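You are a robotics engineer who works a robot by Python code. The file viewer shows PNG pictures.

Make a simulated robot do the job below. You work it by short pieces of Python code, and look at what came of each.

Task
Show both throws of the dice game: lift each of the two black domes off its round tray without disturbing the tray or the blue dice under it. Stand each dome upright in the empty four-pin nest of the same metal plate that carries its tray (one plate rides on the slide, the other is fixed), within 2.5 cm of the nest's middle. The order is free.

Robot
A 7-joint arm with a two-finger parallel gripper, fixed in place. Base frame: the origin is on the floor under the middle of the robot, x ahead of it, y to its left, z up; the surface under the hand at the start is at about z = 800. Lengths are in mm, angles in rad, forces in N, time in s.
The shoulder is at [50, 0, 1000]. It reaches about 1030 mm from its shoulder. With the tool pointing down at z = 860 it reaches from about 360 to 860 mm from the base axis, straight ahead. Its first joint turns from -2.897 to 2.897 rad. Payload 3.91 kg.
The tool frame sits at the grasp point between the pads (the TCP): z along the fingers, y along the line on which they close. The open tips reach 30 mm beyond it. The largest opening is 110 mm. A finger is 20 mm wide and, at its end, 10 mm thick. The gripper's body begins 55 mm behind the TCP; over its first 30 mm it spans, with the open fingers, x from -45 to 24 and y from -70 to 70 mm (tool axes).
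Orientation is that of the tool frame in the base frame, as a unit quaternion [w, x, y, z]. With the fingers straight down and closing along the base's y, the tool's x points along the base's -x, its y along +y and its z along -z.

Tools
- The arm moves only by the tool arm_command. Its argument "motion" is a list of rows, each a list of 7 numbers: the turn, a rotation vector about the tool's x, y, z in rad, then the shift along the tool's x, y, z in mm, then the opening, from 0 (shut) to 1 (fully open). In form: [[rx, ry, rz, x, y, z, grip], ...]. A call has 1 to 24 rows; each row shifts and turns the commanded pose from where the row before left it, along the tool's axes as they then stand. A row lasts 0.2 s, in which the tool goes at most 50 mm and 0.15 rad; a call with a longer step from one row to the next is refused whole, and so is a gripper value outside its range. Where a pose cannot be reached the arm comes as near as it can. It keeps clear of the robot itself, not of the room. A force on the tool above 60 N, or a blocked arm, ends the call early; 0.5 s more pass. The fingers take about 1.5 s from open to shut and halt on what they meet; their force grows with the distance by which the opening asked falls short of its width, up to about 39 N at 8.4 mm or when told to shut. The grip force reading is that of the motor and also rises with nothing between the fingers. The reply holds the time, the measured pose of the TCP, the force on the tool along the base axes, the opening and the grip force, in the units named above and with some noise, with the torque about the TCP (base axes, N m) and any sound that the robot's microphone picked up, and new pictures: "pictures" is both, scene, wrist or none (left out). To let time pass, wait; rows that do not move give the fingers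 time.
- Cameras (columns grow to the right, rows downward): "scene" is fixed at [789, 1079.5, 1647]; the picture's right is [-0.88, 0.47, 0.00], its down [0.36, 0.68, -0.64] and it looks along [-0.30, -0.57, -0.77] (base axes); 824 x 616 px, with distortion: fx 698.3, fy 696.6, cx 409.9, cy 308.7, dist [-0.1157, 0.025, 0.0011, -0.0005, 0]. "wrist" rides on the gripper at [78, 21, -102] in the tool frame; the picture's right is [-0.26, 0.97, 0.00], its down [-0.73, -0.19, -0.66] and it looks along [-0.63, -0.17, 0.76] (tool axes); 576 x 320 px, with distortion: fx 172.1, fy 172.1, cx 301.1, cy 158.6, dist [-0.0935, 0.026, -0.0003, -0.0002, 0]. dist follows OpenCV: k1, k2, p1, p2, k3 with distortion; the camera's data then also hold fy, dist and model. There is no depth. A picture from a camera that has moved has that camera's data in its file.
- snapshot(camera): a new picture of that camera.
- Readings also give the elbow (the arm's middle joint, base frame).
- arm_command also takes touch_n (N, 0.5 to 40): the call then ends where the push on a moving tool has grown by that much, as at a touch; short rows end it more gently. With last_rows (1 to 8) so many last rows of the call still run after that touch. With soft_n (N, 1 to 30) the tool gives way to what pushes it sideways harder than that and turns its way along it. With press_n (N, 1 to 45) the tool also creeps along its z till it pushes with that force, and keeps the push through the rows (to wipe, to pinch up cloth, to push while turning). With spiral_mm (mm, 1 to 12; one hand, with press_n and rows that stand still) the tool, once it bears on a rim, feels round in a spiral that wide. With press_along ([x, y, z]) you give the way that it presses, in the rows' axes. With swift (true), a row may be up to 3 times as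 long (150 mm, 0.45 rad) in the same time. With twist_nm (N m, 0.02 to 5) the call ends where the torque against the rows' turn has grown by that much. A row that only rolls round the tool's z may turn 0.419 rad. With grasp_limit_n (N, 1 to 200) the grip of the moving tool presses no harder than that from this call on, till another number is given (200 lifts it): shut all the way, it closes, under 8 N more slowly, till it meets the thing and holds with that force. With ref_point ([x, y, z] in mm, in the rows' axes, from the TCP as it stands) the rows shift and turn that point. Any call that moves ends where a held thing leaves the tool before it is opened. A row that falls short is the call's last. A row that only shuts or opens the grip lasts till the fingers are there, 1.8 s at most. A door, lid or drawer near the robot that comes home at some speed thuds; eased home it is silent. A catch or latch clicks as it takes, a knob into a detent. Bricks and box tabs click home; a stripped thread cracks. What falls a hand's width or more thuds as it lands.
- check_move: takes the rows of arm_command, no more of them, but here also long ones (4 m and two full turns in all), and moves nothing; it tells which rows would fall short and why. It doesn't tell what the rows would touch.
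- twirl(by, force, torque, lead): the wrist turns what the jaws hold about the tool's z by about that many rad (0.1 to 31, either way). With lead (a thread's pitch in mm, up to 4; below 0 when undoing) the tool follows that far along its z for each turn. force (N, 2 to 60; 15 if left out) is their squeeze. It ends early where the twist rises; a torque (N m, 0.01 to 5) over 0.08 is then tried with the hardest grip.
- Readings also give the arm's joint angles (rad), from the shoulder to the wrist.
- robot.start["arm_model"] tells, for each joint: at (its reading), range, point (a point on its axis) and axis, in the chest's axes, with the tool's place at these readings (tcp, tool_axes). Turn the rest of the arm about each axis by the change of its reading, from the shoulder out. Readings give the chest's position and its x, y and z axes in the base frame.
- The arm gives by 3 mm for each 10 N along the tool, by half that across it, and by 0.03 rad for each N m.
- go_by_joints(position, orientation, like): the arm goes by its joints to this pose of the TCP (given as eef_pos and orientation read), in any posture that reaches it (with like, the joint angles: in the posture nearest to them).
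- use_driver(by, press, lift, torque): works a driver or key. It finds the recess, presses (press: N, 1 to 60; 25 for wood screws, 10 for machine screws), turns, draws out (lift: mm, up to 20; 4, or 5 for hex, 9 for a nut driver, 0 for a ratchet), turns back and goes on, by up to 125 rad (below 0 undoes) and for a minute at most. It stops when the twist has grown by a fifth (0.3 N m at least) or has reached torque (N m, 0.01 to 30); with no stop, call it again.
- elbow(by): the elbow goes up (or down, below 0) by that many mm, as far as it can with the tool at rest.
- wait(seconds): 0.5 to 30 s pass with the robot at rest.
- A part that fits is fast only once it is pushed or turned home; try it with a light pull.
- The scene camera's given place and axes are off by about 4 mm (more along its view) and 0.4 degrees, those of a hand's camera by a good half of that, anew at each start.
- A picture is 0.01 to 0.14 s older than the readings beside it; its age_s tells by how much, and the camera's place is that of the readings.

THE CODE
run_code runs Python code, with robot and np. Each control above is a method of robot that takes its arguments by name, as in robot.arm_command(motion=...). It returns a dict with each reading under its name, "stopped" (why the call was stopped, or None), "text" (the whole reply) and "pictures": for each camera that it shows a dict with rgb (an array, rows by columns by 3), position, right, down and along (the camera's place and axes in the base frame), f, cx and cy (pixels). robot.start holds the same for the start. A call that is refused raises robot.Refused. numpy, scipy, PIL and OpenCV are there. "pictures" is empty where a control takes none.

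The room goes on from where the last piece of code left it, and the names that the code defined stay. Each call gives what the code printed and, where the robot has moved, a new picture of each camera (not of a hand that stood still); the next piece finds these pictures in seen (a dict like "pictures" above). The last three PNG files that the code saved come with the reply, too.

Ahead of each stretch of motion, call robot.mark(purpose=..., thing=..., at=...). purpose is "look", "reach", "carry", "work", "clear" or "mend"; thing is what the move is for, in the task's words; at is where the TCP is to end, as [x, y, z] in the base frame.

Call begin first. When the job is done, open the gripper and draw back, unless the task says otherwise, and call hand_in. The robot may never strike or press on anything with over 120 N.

Request:
begin()

```text
The code runs in /workdir/runs/start0.
time: 0.0
eef_pos: [57.4, 545.0, 1105.4]
orientation: [0.0, 0.0, 1.0, -0.001]
wrist_force: [0.6, 1.5, 0.4]
moment: [-0.02, 0.0, 0.01]
finger_gap: 109.8
finger_force: 0.1
joint angles: [-1.548, 0.272, 0.009, 1.607, -0.003, 1.262, 1.559]
elbow: [52.2, 151.9, 1393.7]
chest position: [-0.4, 0.1, 1000.1]
chest axes: [[1.0, 0.0, 0.0], [0.0, 1.0, -0.0001], [0.0, 0.0001, 1.0]]
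at 0 s; pictures: scene, wrist
```

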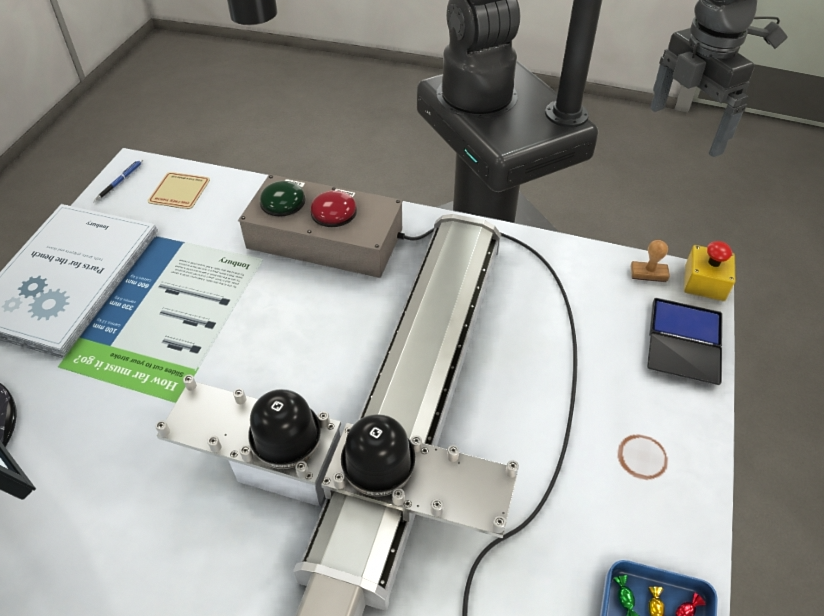

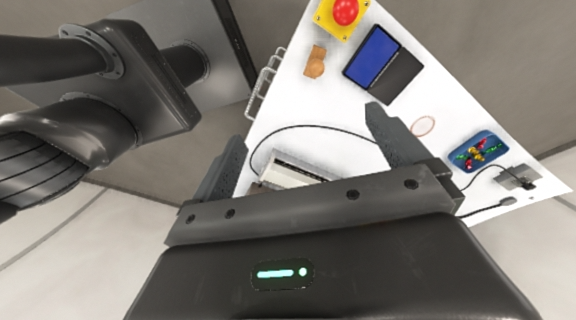

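```python
import cv2, numpy as np
from PIL import Image
print(robot.start.keys())
for k,v in robot.start.items():
    if k not in('pictures',): print(k, v)
for c,p in robot.start['pictures'].items():
    print(c,{k:v for k,v in p.items() if k!='rgb'})
ims=[robot.snapshot(camera='scene') for i in range(6)]
print(ims[0].keys())
S=ims[0]['pictures']['scene']
avg=np.mean([i['pictures']['scene']['rgb'].astype(float) for i in ims],0).astype(np.uint8)
def crop(img,x0,y0,x1,y1,s,name):
    c=cv2.resize(img[y0:y1,x0:x1],None,fx=s,fy=s,interpolation=cv2.INTER_CUBIC)
    Image.fromarray(c).save(name)
crop(avg,145,360,365,520,6,'a.png')
crop(avg,315,395,535,555,6,'b.png')
```

```text
dict_keys(['stopped', 'text', 'time', 'eef_pos', 'orientation', 'wrist_force', 'moment', 'finger_gap', 'finger_force', 'joint angles', 'elbow', 'chest position', 'chest axes', 'pictures', 'arm_model'])
stopped None
text time: 0.0
eef_pos: [57.4, 545.0, 1105.4]
orientation: [0.0, 0.0, 1.0, -0.001]
wrist_force: [0.6, 1.5, 0.4]
moment: [-0.02, 0.0, 0.01]
finger_gap: 109.8
finger_force: 0.1
joint angles: [-1.548, 0.272, 0.009, 1.607, -0.003, 1.262, 1.559]
elbow: [52.2, 151.9, 1393.7]
chest position: [-0.4, 0.1, 1000.1]
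chest axes: [[1.0, 0.0, 0.0], [0.0, 1.0, -0.0001], [0.0, 0.0001, 1.0]]
time 0.0
eef_pos [57.4, 545.0, 1105.4]
orientation [0.0, 0.0, 1.0, -0.001]
wrist_force [0.6, 1.5, 0.4]
moment [-0.02, 0.0, 0.01]
finger_gap 109.8
finger_force 0.1
joint angles [-1.548, 0.272, 0.009, 1.607, -0.003, 1.262, 1.559]
elbow [52.2, 151.9, 1393.7]
chest position [-0.4, 0.1, 1000.1]
chest axes [[1.0, 0.0, 0.0], [0.0, 1.0, -0.0001], [0.0, 0.0001, 1.0]]
arm_model {'at': [-1.54846, 0.27262, 0.00942, 1.60745, -0.00279, 1.26135, 1.55823], 'range': [[-2.86234, 2.86234], [-1.46608, 2.05949], [-2.56563, 2.56563], [0.03491, 2.56563], [-2.86234, 2.86234], [-2.00713, 2.00713], [-3.00197, 3.00197]], 'point': [[50.0, -0.1, -179.8], [50.0, -0.1, 0.2], [50.7, 33.8, 121.6], [53.0, 151.1, 394.1], [54.8, 285.1, 392.8], [58.0, 544.1, 310.1], [58.0, 544.2, 240.1]], 'axis': [[0.0, 0.0001, -1.0], [-0.9997, 0.0224, 0.0], [0.006, 0.2692, 0.9631], [-0.9999, 0.0134, 0.0025], [0.012, 0.9525, -0.3043], [-0.9999, 0.0125, -0.0001], [0.0001, 0.0002, -1.0]], 'slides': [False, False, False, False, False, False, False], 'tcp': [58.1, 544.2, 105.1], 'tool_axes': [[-1.0, -0.0001, -0.0001], [-0.0001, 1.0, 0.0002], [0.0001, 0.0002, -1.0]]}
scene {'position': array([ 789. , 1079.5, 1647. ]), 'right': array([-0.8817,  0.4718,  0.    ]), 'down': array([ 0.3612,  0.675 , -0.6433]), 'along': array([-0.3035, -0.5672, -0.7656]), 'f': 698.3, 'cx': 409.9, 'cy': 308.7, 'fy': 696.6, 'dist': array([-0.1157,  0.025 ,  0.0011, -0.0005,  0.    ]), 'model': 'radial', 'age_s': 0.068}
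wrist {'position': array([ -20.4,  564.4, 1206. ]), 'right': array([ 2.569e-01,  9.664e-01, -4.000e-04]), 'down': array([ 0.7297, -0.1937,  0.6558]), 'along': array([ 0.6337, -0.1688, -0.755 ]), 'f': 172.1, 'cx': 301.1, 'cy': 158.6, 'fy': 172.1, 'dist': array([-0.0935,  0.026 , -0.0003, -0.0002,  0.    ]), 'model': 'radial', 'age_s': 0.036}
dict_keys(['stopped', 'text', 'taken', 'pictures'])
at 0 s; pictures: a.png, b.png
```

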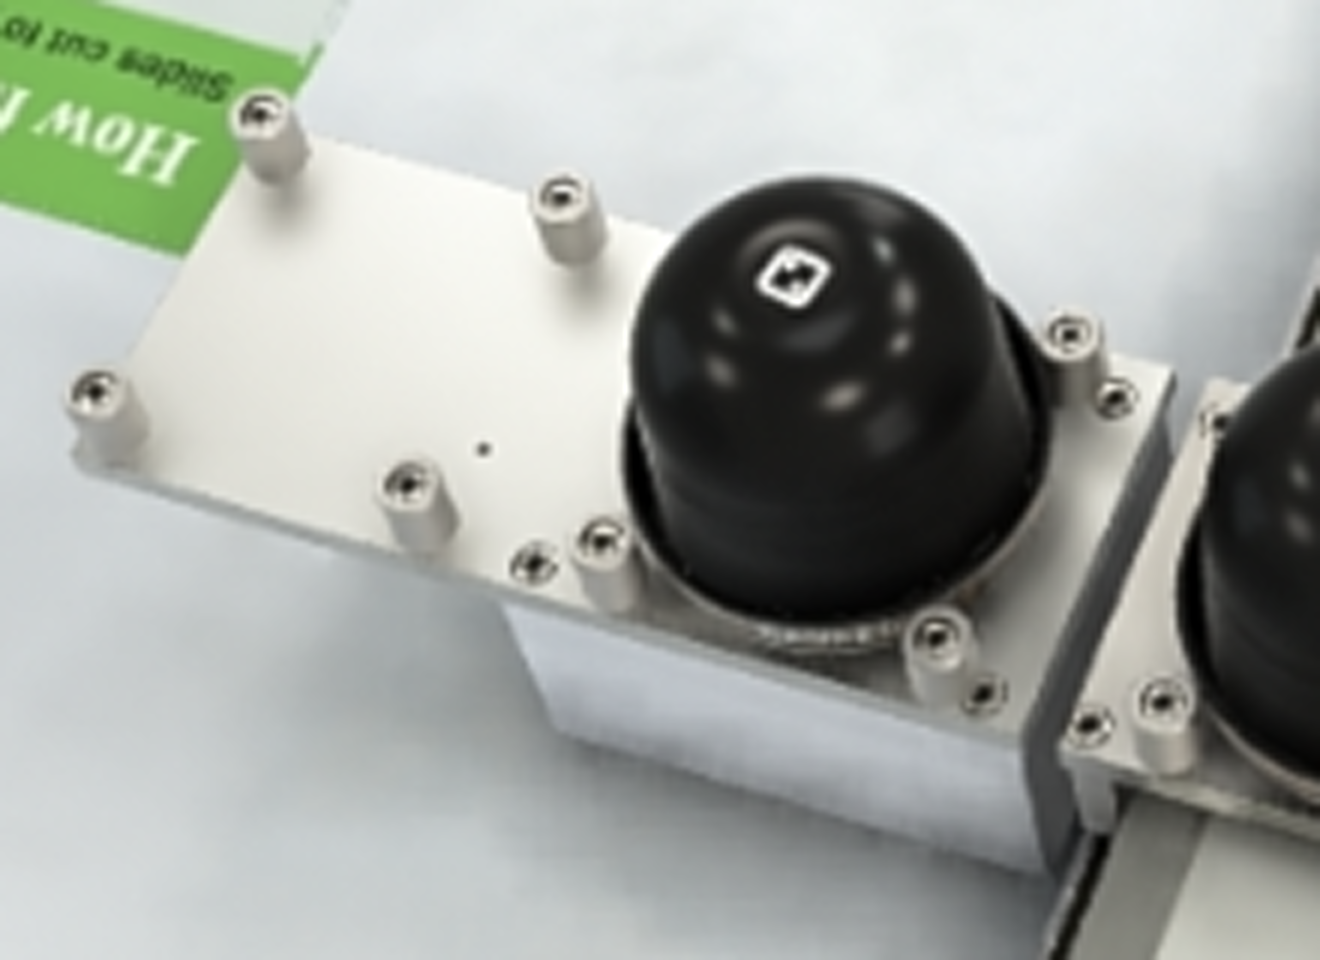

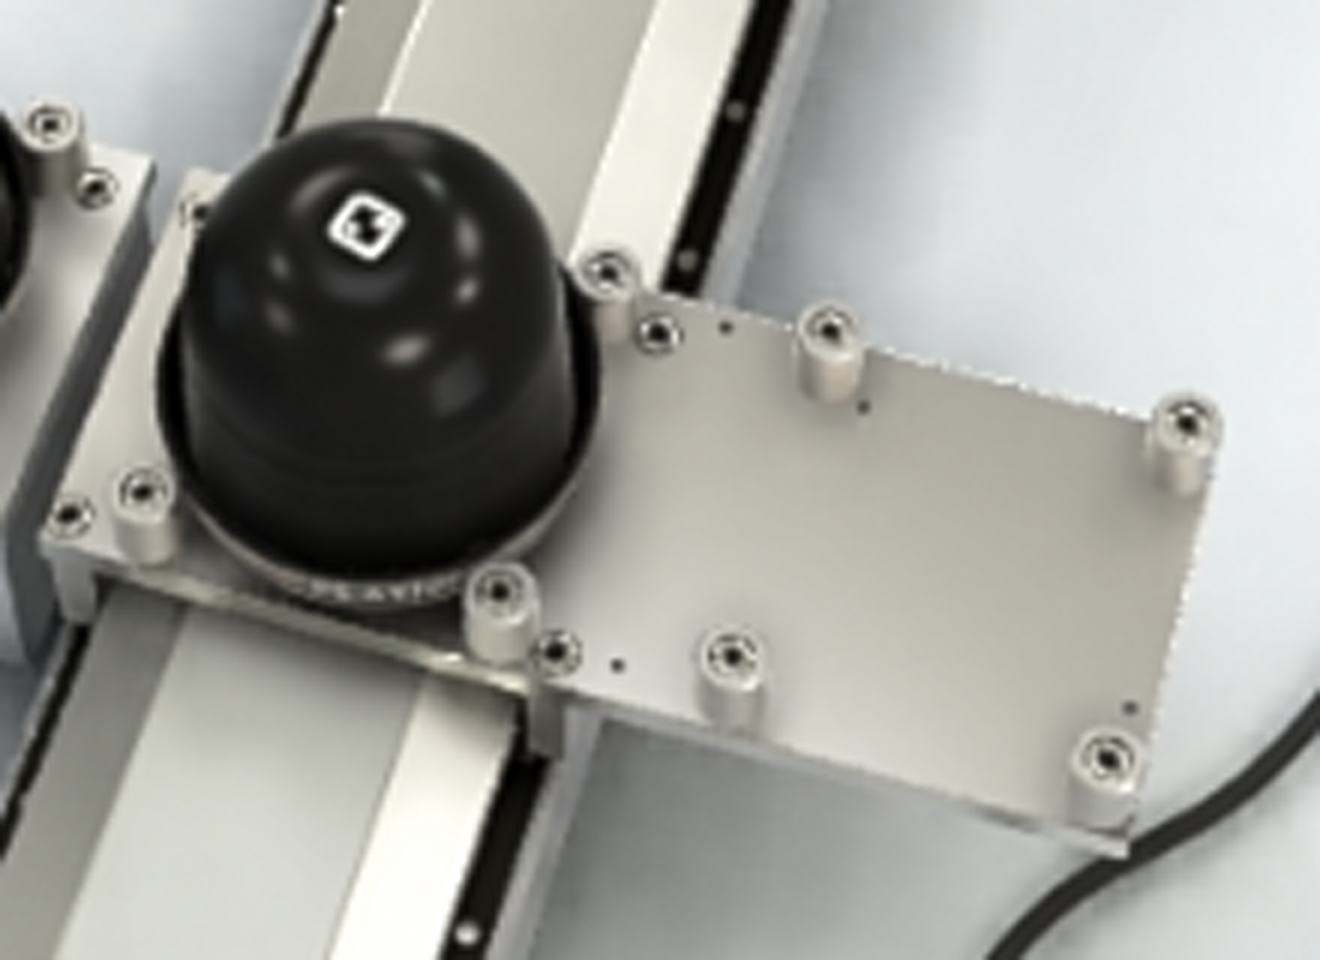

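```python
def KD(c):
    K=np.array([[c['f'],0,c['cx']],[0,c.get('fy',c['f']),c['cy']],[0,0,1.]])
    return K,np.array(c.get('dist',np.zeros(5)),float)
def Rc(c):
    R=np.array([c['right'],c['down'],c['along']],float)
    u,_,vt=np.linalg.svd(R); return u@vt
def ray(c,u,v):
    K,D=KD(c)
    p=cv2.undistortPointsIter(np.array([[[u,v]]],float),K,D,None,None,(3,100,1e-9))[0,0]
    d=Rc(c).T@np.array([p[0],p[1],1.]); return d/np.linalg.norm(d)
def onz(c,u,v,z):
    d=ray(c,u,v);o=np.array(c['position']);return o+d*(z-o[2])/d[2]
def proj(c,P):
    K,D=KD(c);P=np.atleast_2d(np.array(P,float))
    Q=(P-np.array(c['position']))@Rc(c).T
    return cv2.projectPoints(Q,np.zeros(3),np.zeros(3),K,D)[0][:,0]
A=lambda x,y:(145+(x+.5)/6-.5,360+(y+.5)/6-.5)
B=lambda x,y:(315+(x+.5)/6-.5,395+(y+.5)/6-.5)
np.set_printoptions(precision=1,suppress=True)
for b,t in [((557,732),(503,603)),((1042,874),(1023,748))]:
    pb=onz(S,*A(*b),800);print('base',pb)
    for z in range(840,900,10): print(z,onz(S,*A(*t),z))
pinsA=dict(e1=(260,113),e2=(561,195),e3=(408,485),e4=(96,391),t2=(1070,333),t3=(936,637),t4=(601,541))
pinsB=dict(e1=(829,329),e2=(1187,423),e3=(1107,760),e4=(732,655),t2=(607,272),t3=(499,591),t4=(143,491))
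for z in (880,890,900):
    print(z)
    for k,v in pinsA.items(): print('A',k,onz(S,*A(*v),z))
    for k,v in pinsB.items(): print('B',k,onz(S,*B(*v),z))
for z in range(930,990,10):
    print(z,onz(S,*A(794,277),z),onz(S,*B(367,227),z))
```

```text
base [796.3 608.6 800. ]
840 [796.1 596.5 840. ]
850 [796.  602.5 850. ]
860 [795.9 608.5 860. ]
870 [795.8 614.5 870. ]
880 [795.7 620.5 880. ]
890 [795.6 626.4 890. ]
base [714.3 689.1 800. ]
840 [710.  679.7 840. ]
850 [711.  684.7 850. ]
860 [711.9 689.6 860. ]
870 [712.9 694.6 870. ]
880 [713.9 699.5 880. ]
890 [714.9 704.5 890. ]
880
A e1 [804.5 478.7 880. ]
A e2 [751.5 531.1 880. ]
A e3 [804.4 585.  880. ]
A e4 [857.3 532.  880. ]
A t2 [666.6 615.6 880. ]
A t3 [719.7 668.7 880. ]
A t4 [772.8 616.2 880. ]
B e1 [545.4 736.2 880. ]
B e2 [492.4 789.4 880. ]
B e3 [545.6 842.6 880. ]
B e4 [598.3 789.3 880. ]
B t2 [579.2 702.9 880. ]
B t3 [632.  755.8 880. ]
B t4 [684.9 703.2 880. ]
890
A e1 [804.3 486.5 890. ]
A e2 [752.  538.3 890. ]
A e3 [804.2 591.4 890. ]
A e4 [856.4 539.1 890. ]
A t2 [668.2 621.6 890. ]
A t3 [720.6 674.1 890. ]
A t4 [773.  622.3 890. ]
B e1 [548.6 740.7 890. ]
B e2 [496.3 793.1 890. ]
B e3 [548.7 845.7 890. ]
B e4 [600.8 793.1 890. ]
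B t2 [582.  707.8 890. ]
B t3 [634.1 760.  890. ]
B t4 [686.3 708.1 890. ]
900
A e1 [804.1 494.3 900. ]
A e2 [752.4 545.4 900. ]
A e3 [804.  597.9 900. ]
A e4 [855.5 546.3 900. ]
A t2 [669.8 627.7 900. ]
A t3 [721.5 679.4 900. ]
A t4 [773.2 628.3 900. ]
B e1 [551.8 745.1 900. ]
B e2 [500.2 796.9 900. ]
B e3 [551.9 848.8 900. ]
B e4 [603.2 796.9 900. ]
B t2 [584.7 712.7 900. ]
B t3 [636.1 764.2 900. ]
B t4 [687.6 713.  900. ]
930 [718.6 607.8 930. ] [629.4 696.6 930. ]
940 [719.6 614.3 940. ] [631.7 701.9 940. ]
950 [720.6 620.9 950. ] [633.9 707.3 950. ]
960 [721.5 627.5 960. ] [636.1 712.6 960. ]
970 [722.5 634.1 970. ] [638.3 718.  970. ]
980 [723.5 640.6 980. ] [640.6 723.3 980. ]
at 0 s; pictures: none, as the robot has not moved
```

```python
ims=[robot.snapshot(camera='scene') for i in range(12)]
avgf=np.mean([i['pictures']['scene']['rgb'].astype(float) for i in ims],0)
g=(255*(avgf/255)**0.5).astype(np.uint8)
def circ(c,r,z,n=90):
    t=np.linspace(0,2*np.pi,n);return np.c_[c[0]+r*np.cos(t),c[1]+r*np.sin(t),np.full(n,z)]
def overlay(img,cam,curves,box,s,name,pts=[]):
    x0,y0,x1,y1=box
    c=cv2.resize(np.ascontiguousarray(img[y0:y1,x0:x1]),None,fx=s,fy=s,interpolation=cv2.INTER_CUBIC)
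    for P,col in curves:
        q=(proj(cam,P)-[x0,y0]+.5)*s-.5
        cv2.polylines(c,[np.round(q*16).astype(np.int32)],False,col,1,cv2.LINE_AA,4)
    for P,col in pts:
        q=((proj(cam,P)-[x0,y0]+.5)*s-.5)[0]
        cv2.drawMarker(c,tuple(int(round(a)) for a in q),col,cv2.MARKER_CROSS,12,1)
    Image.fromarray(c).save(name)
cA=(719.7,615.9);cB=(632.05,703.05)
crop(g,235,378,430,508,7,'a.png')
cur=[]
for c in (cA,cB):
    cur+=[(circ(c,45,880),(255,0,0)),(circ(c,39,878),(0,255,0)),(circ(c,37,915),(0,255,255)),(circ(c,15,942),(255,255,0))]
overlay(g,S,cur,(235,378,430,508),7,'b.png')
crop(g,630,0,810,170,6,'c.png')
```

```text
at 0 s; pictures: a.png, b.png, c.png
```

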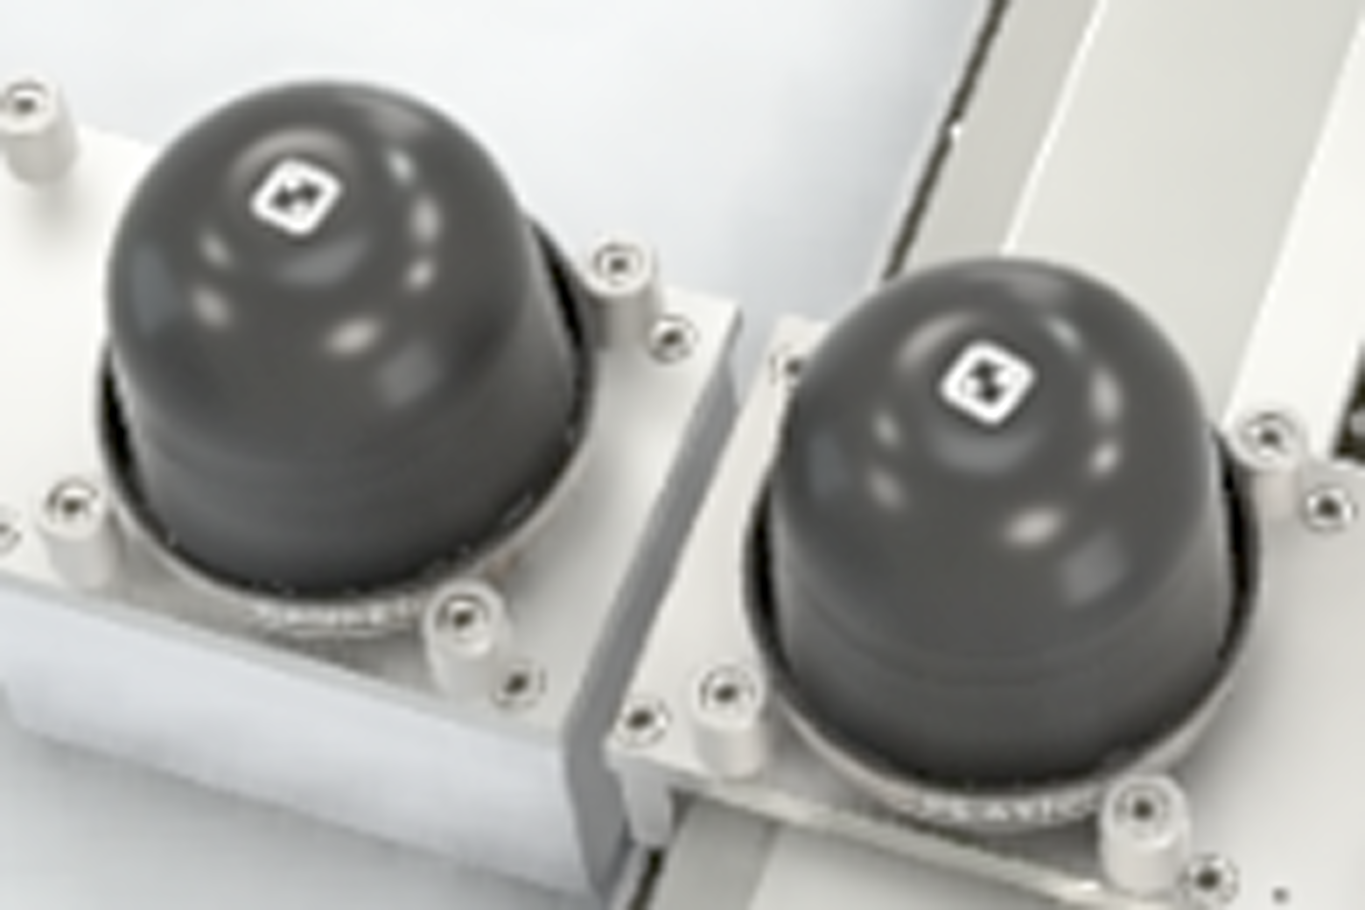

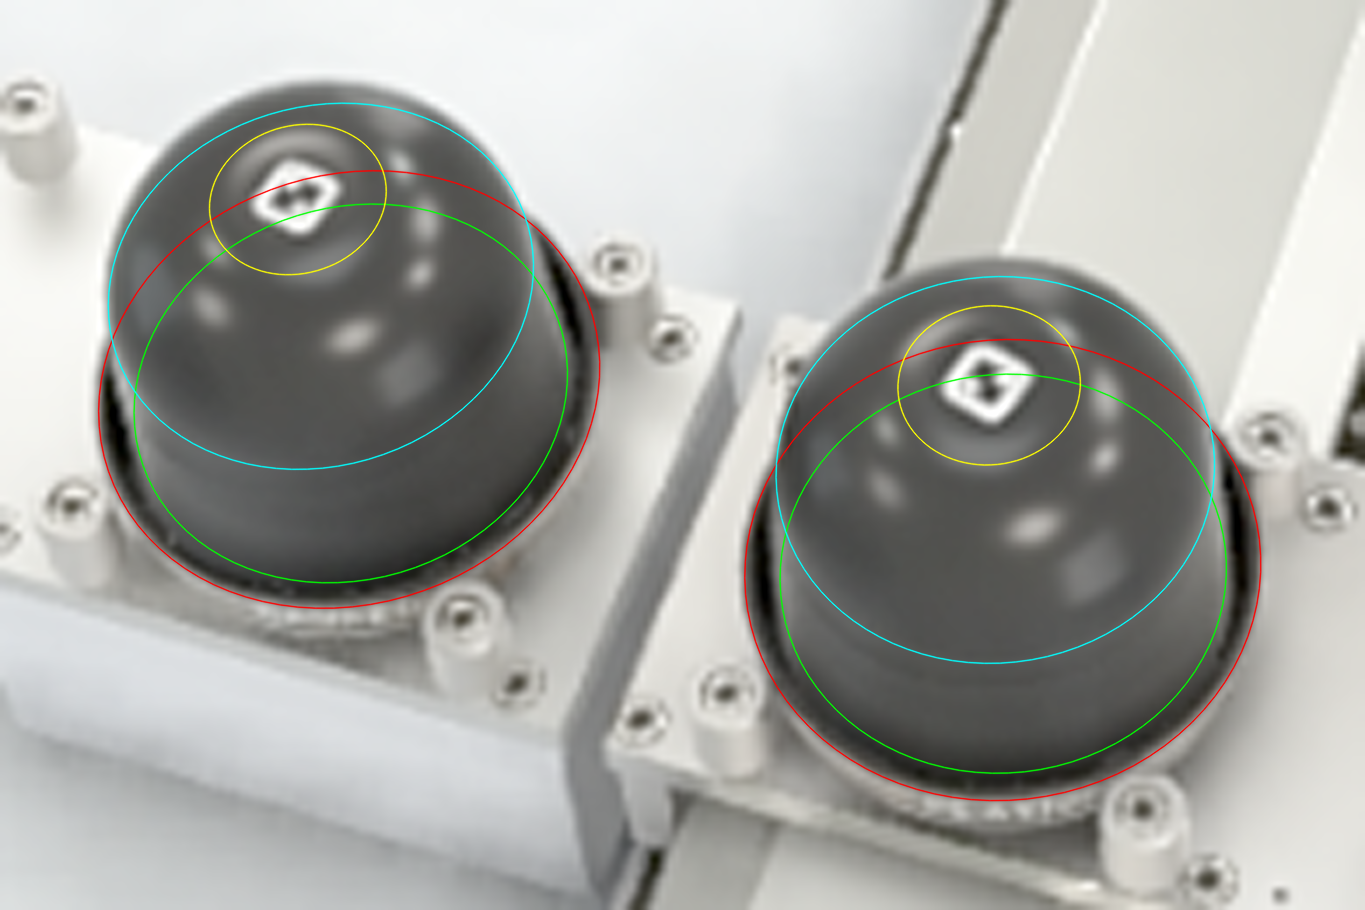

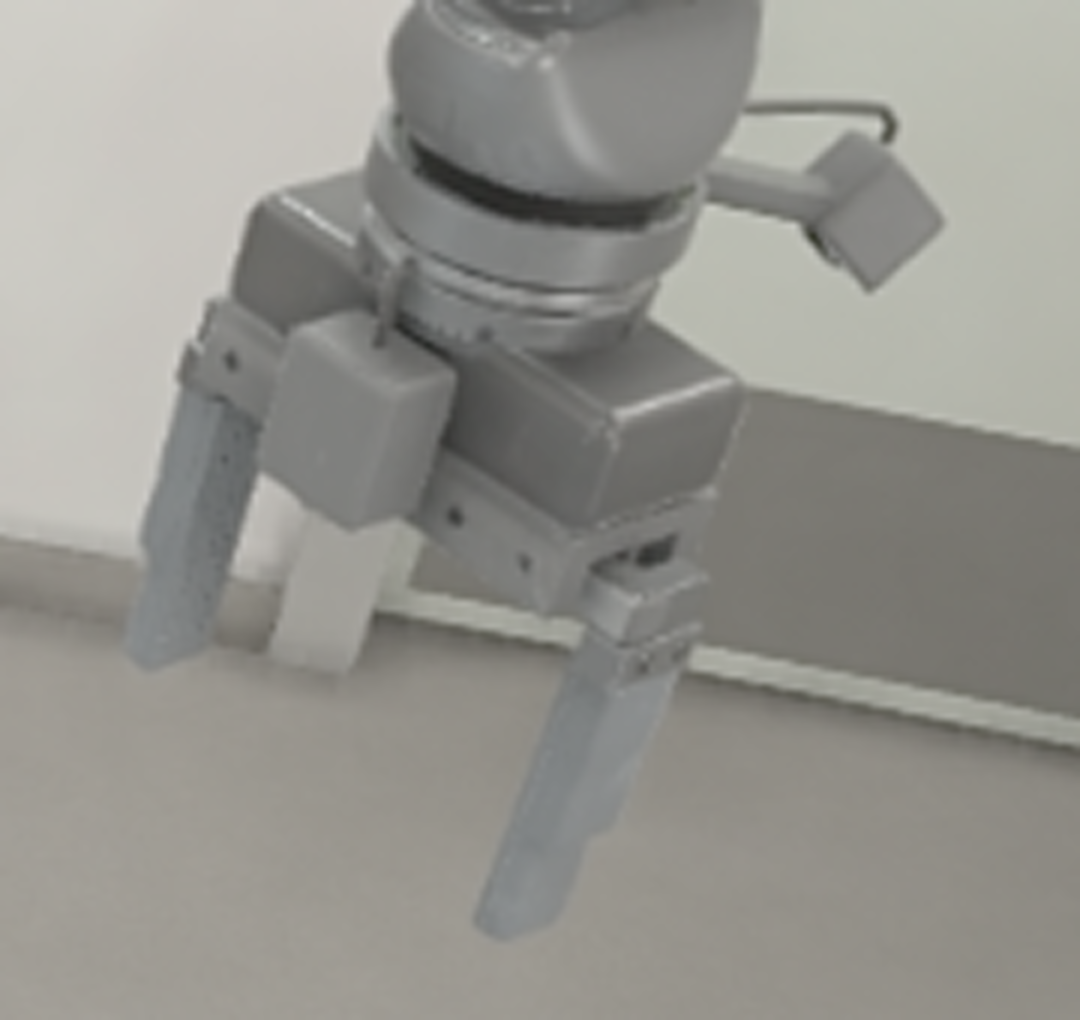

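```python
from scipy.spatial.transform import Rotation as Rot, Slerp
from scipy.optimize import least_squares
def q2R(q): return Rot.from_quat([q[1],q[2],q[3],q[0]]).as_matrix()
def R2q(R):
    x,y,z,w=Rot.from_matrix(R).as_quat();return [w,x,y,z]
def fingers(p,R,gap):
    out=[]
    for s in(1,-1):
        a=gap/2*s;b=(gap/2+10)*s
        out.append(np.array([[-10,a,30],[10,a,30],[10,b,30],[-10,b,30],[-10,a,30],[-10,a,-50],[10,a,-50],[10,a,30]])@R.T+p)
    return out
p0=np.array(robot.start['eef_pos']);R0=q2R(robot.start['orientation'])
overlay(g,S,[(f,(255,0,0)) for f in fingers(p0,R0,109.8)],(630,0,810,170),6,'a.png')
W=robot.start['pictures']['wrist']
overlay(W['rgb'],W,[(f,(255,0,0)) for f in fingers(p0,R0,109.8)],(150,70,480,250),4,'b.png')
def Rtool(az,tilt):
    az=np.radians(az);t=np.radians(tilt)
    r=np.array([np.cos(az),np.sin(az),0]);up=np.array([0,0,1.])
    z=np.sin(t)*r-np.cos(t)*up; x=-np.cos(t)*r-np.sin(t)*up
    return np.c_[x,np.cross(z,x),z]
def row(p,R,p2,R2,gr):
    return [*Rot.from_matrix(R.T@R2).as_rotvec(),*(R.T@(np.array(p2)-p)),gr]
nA=(804.4,531.7);nB=(545.4,789.4)
for tilt in (25,30,35,40,45):
    R=Rtool(45,tilt)
    poses=[(*cB,1000),(*cB,915),(*cB,965),(*nB,965),(*nB,910),(*cA,915),(*cA,965),(*nA,965),(*nA,910)]
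    rows=[];p,Rr=p0,R0
    for P in poses:
        rows.append([float(a) for a in row(p,Rr,P,R,1)]);p,Rr=np.array(P),R
    print(tilt,robot.check_move(motion=rows)['text'])
```

```text
25 would fall short: row 1, 2, 3, 4, 5, 6, 7, 8, 9 (row 1: the arm is stretched; short by 37.0 mm and 0.052 rad; no clear posture reaches the last pose from here; it does with the tool turned by [0.367, -0.367, 0.0] rad about the base axes)
30 would fall short: row 1, 4, 5, 8, 9 (row 1: the arm is stretched; short by 10.0 mm and 0.017 rad; no clear posture reaches the last pose from here; it does with the tool turned by [0.367, -0.367, 0.0] rad about the base axes)
35 would fall short: row 4 (row 4: the arm is stretched; short by 16.0 mm and 0.0 rad; another posture of the arm reaches the last pose)
40 every row is in reach
45 every row is in reach
at 0 s; pictures: scene, wrist, a.png, b.png
```

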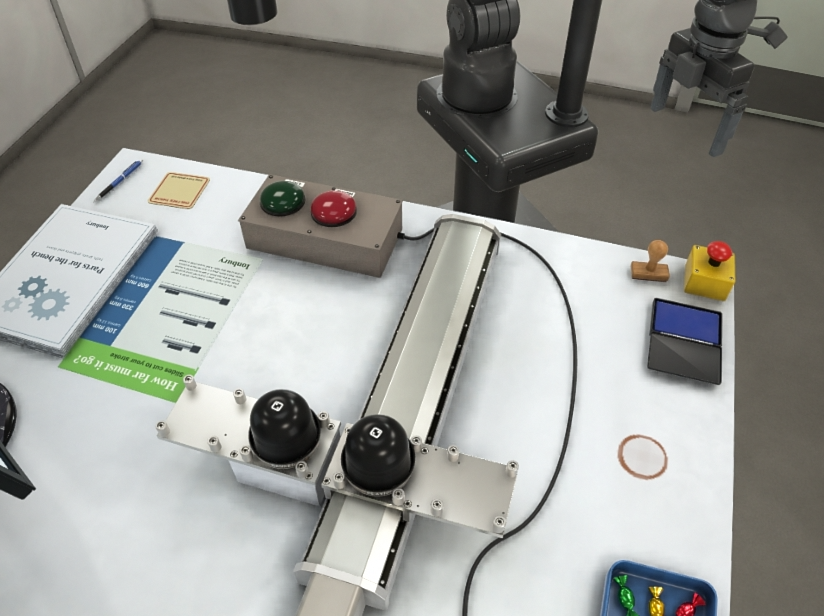

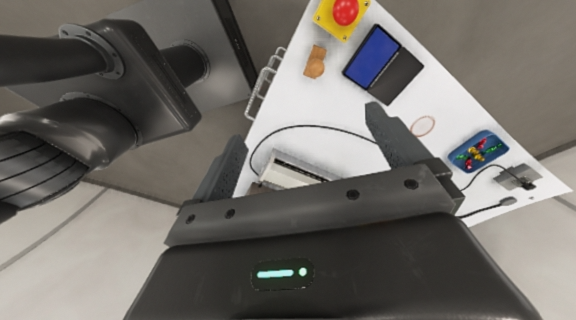

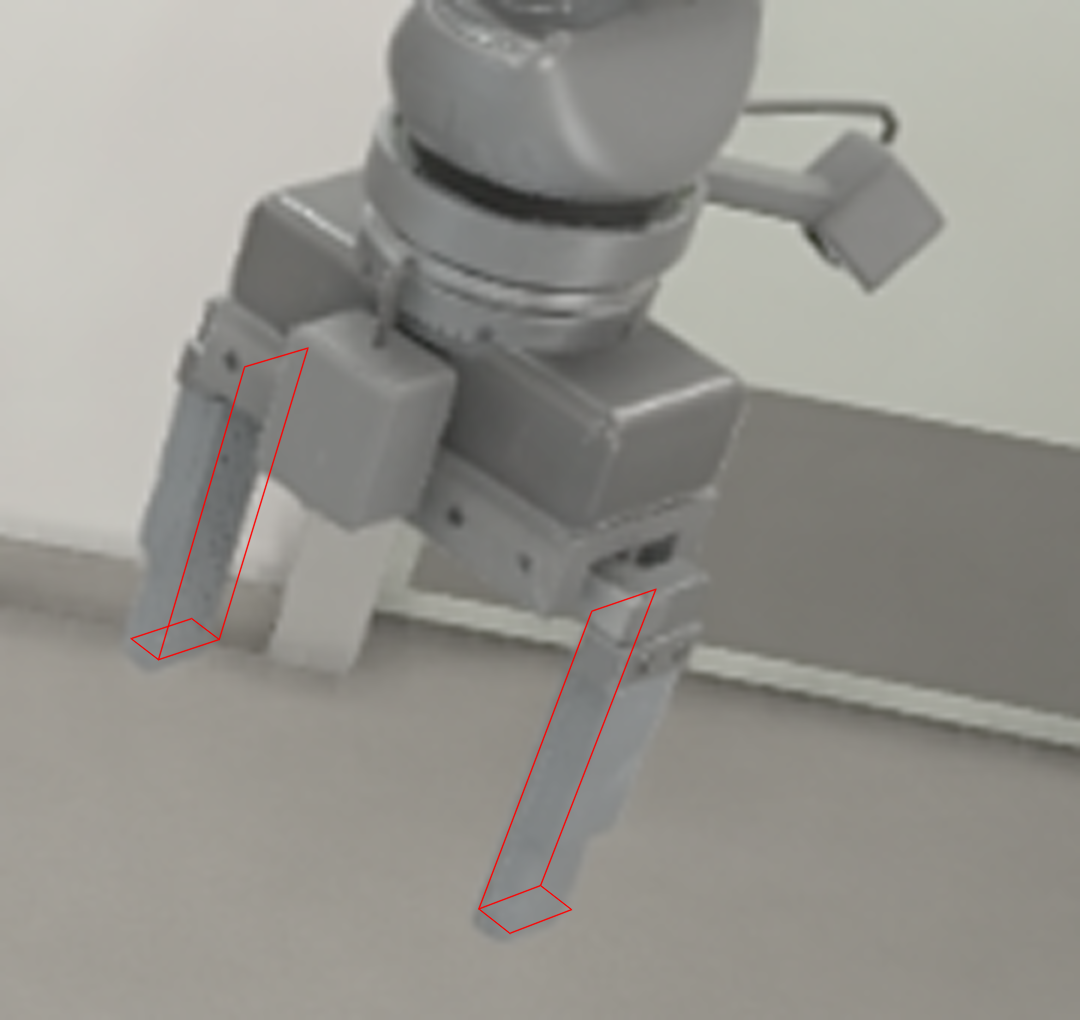

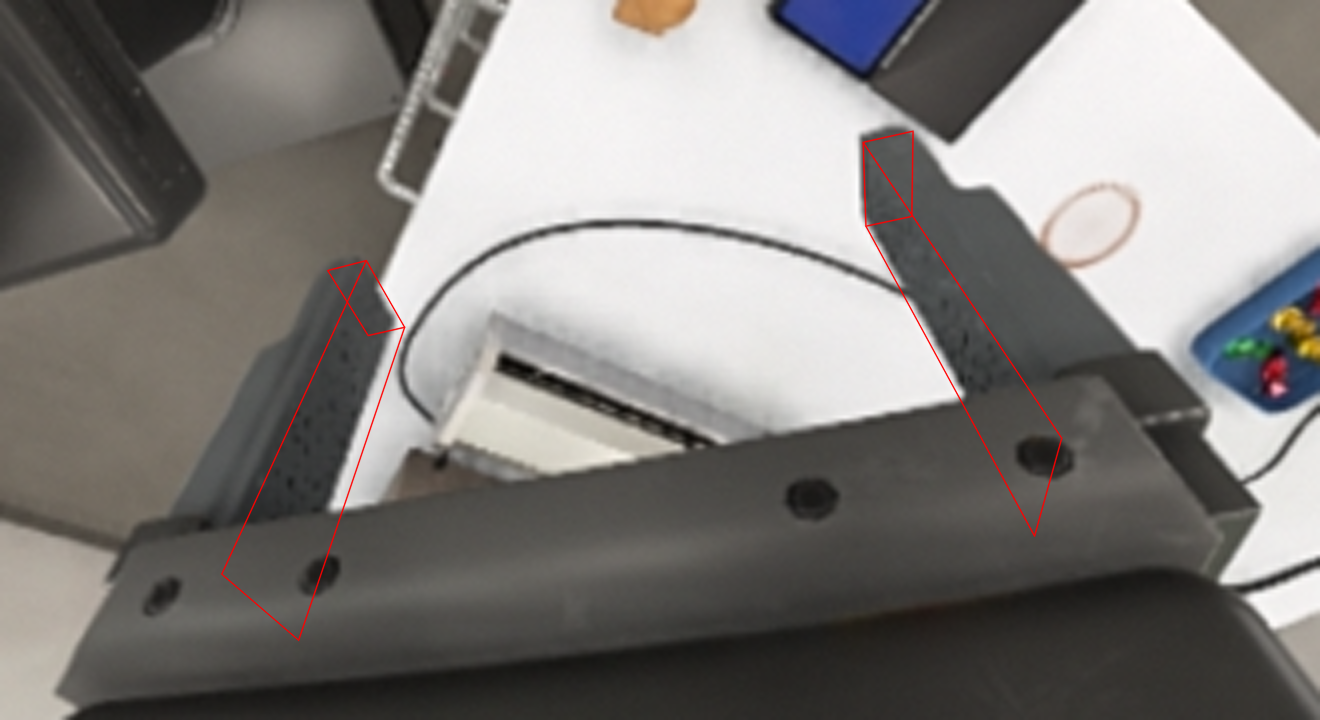

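```python
crop(g,0,0,330,130,4,'a.png')
crop(g,0,340,160,540,4,'b.png')
crop(g,230,160,430,290,6,'c.png')
for z in (0,400,800,1000,1200,1400): print(z,onz(S,230,12,z),onz(S,277,12,z))
```

```text
0 [   10.9 -2291.6     0. ] [ -195.5 -2168.6     0. ]
400 [  199.9 -1472.9   400. ] [   43.6 -1379.7   400. ]
800 [ 388.9 -654.2  800. ] [ 282.7 -590.9  800. ]
1000 [ 483.4 -244.8 1000. ] [ 402.2 -196.5 1000. ]
1200 [ 577.8  164.6 1200. ] [ 521.8  198.  1200. ]
1400 [ 672.3  573.9 1400. ] [ 641.4  592.4 1400. ]
at 0 s; pictures: a.png, b.png, c.png
```

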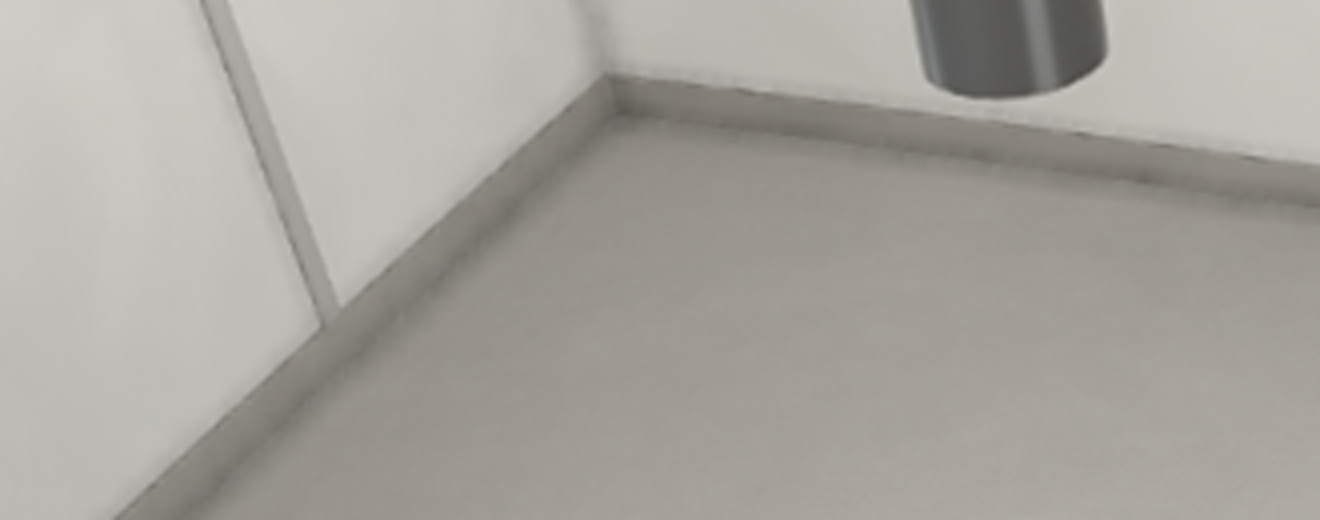

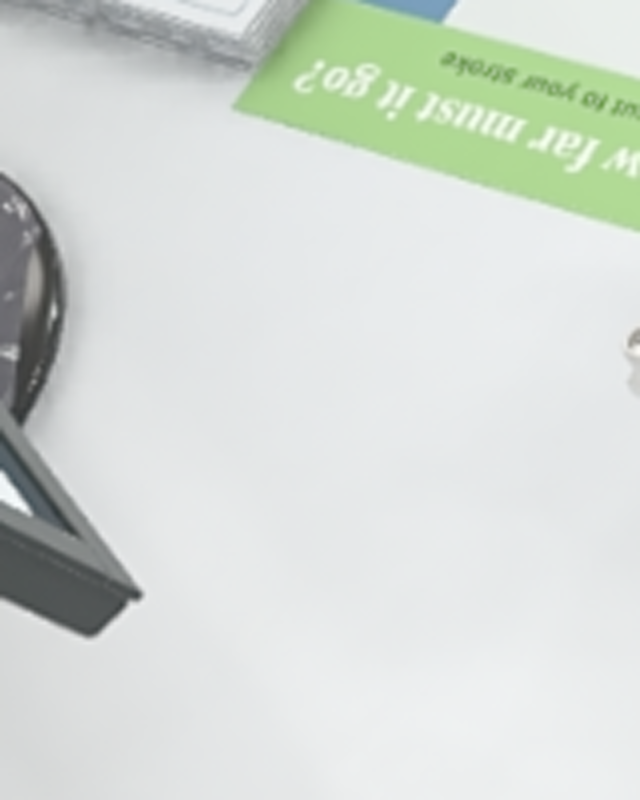

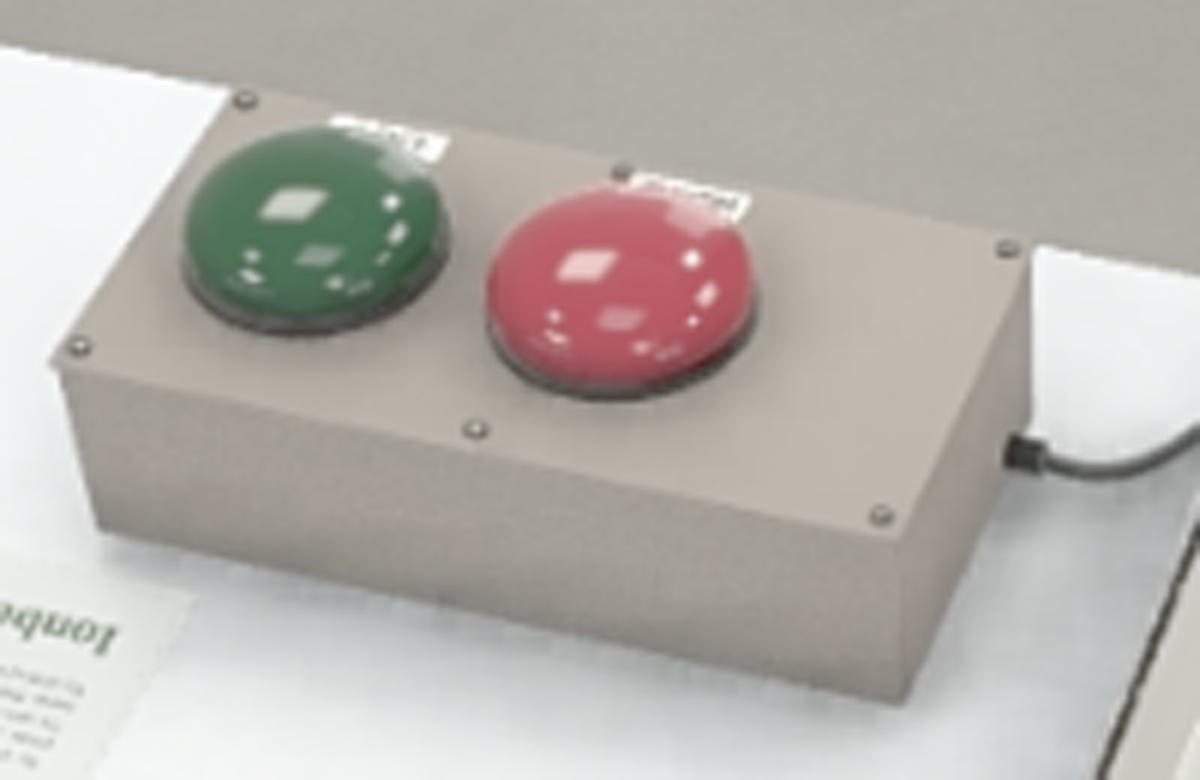

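```python
cmd=dict(p=p0.copy(),R=R0.copy(),g=1.0)
log=[]
def ease(n,k=3):
    v=np.array([min(1,(i+.6)/k,(n-i-.4)/k) for i in range(n)]);return np.cumsum(v)/v.sum()
def send(poses,check=False,**kw):
    rows=[];p,R=cmd['p'],cmd['R']
    for P,RR,gr in poses:
        rows.append([float(a) for a in row(p,R,P,RR,gr)]);p,R=np.array(P,float),RR
    if check: 
        print('max step',max(np.linalg.norm(r[3:6]) for r in rows),max(np.linalg.norm(r[:3]) for r in rows))
        return robot.check_move(motion=rows)['text']
    r=robot.arm_command(motion=rows,**kw)
    if r['stopped']: cmd.update(p=np.array(r['eef_pos']),R=q2R(r['orientation']),g=poses[-1][2])
    else: cmd.update(p=p,R=R,g=poses[-1][2])
    log.append(r);print(r['text']);print('aim',p,'err',np.array(r['eef_pos'])-p,'rot err mrad',1000*Rot.from_matrix(q2R(r['orientation'])@R.T).as_rotvec())
    return r
def bez(ctrl,n=400):
    from math import comb
    c=np.array(ctrl,float);m=len(c)-1;t=np.linspace(0,1,n)[:,None]
    return sum(comb(m,i)*t**i*(1-t)**(m-i)*c[i] for i in range(m+1))
def along(path,s):
    d=np.r_[0,np.cumsum(np.linalg.norm(np.diff(path,axis=0),axis=1))]
    return np.array([np.interp(np.array(s)*d[-1],d,path[:,k]) for k in range(3)]).T
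def plan(path,R2,g2,n,k=3):
    s=ease(n,k);P=along(path,s);sl=Slerp([0,1],Rot.from_matrix([cmd['R'],R2]))
    return [(P[i],sl(min(1,s[i])).as_matrix(),float(np.clip(cmd['g']+(g2-cmd['g'])*s[i],0,1))) for i in range(n)]
RG=Rtool(45,45);zt=RG[:,2]
pre=np.array([*cB,908])-(12+85)*zt
ps=plan(bez([cmd['p'],pre-90*zt,pre]),RG,102/110,17,4)
t=send(ps,check=True);print(t)
if 'every row' in t:
    robot.mark(purpose='reach',thing='black dome on the slide plate',at=[float(a) for a in pre])
    r=send(ps,pictures='both')
```

```text
max step 42.378135047896464 0.08307731002946696
every row is in reach
time: 3.8
eef_pos: [586.3, 654.9, 974.4]
orientation: [0.354, -0.355, 0.853, 0.145]
wrist_force: [0.9, 0.8, -0.2]
moment: [0.03, 0.01, 0.0]
finger_gap: 103.0
finger_force: 0.1
joint angles: [-0.88, 0.792, 0.045, 1.25, -0.342, 0.335, 0.387]
elbow: [255.9, 249.3, 1270.5]
joints allow a turn about the tool's z of: [3.491, -3.84]
chest position: [-0.3, 0.1, 1000.1]
chest axes: [[1.0, 0.0, -0.0001], [0.0, 1.0, -0.0001], [0.0001, 0.0001, 1.0]]
aim [583.5 654.5 976.6] err [ 2.8  0.4 -2.2] rot err mrad [-3.  -2.6  1.7]
at 4 s; pictures: scene, wrist
```

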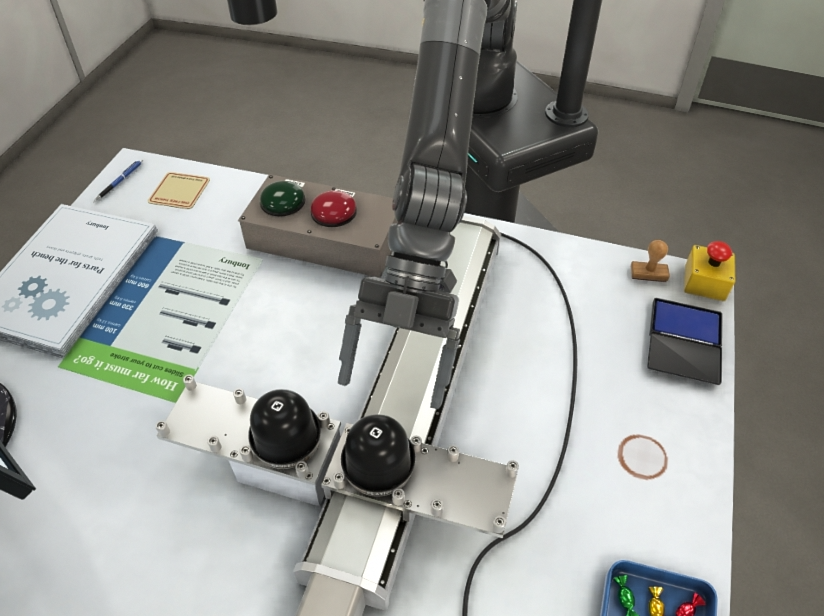

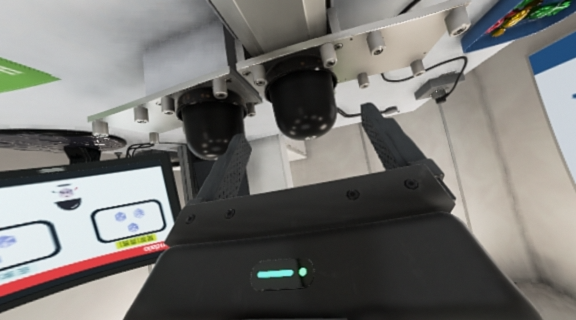

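```python
def grab(cam,n=10):
    L=[robot.snapshot(camera=cam)['pictures'][cam] for i in range(n)]
    c=dict(L[-1]);c['rgb']=np.mean([l['rgb'].astype(float) for l in L],0)
    for k in('position','right','down','along'): c[k]=np.mean([l[k] for l in L],0)
    c['g']=(255*(c['rgb']/255)**0.6).astype(np.uint8);c['rgb']=c['rgb'].astype(np.uint8)
    return c
W1=grab('wrist');S1=grab('scene')
print(W1['position'],r['pictures']['wrist']['position'])
print(robot.snapshot(camera='wrist')['text'])
PA={k:onz(S,*A(*v),880) for k,v in pinsA.items()};PB={k:onz(S,*B(*v),880) for k,v in pinsB.items()}
PA['t1']=PA['t2']+PA['t4']-PA['t3'];PB['t1']=PB['t2']+PB['t4']-PB['t3']
p1=np.array(r['eef_pos']);R1=q2R(r['orientation'])
pts=[(p,(255,0,0)) for p in [*PA.values(),*PB.values()]]
fg=[(f,(255,0,255)) for f in fingers(p1,R1,103)]
overlay(W1['g'],W1,cur+fg,(240,0,480,170),6,'a.png',pts)
overlay(W1['g'],W1,cur+fg,(70,40,310,200),6,'b.png',pts)
overlay(S1['g'],S1,fg,(315,280,485,430),7,'c.png')
```

```text
[482.  579.1 992.4] [482.  579.1 992.4]
taken
at 4 s; pictures: a.png, b.png, c.png
```

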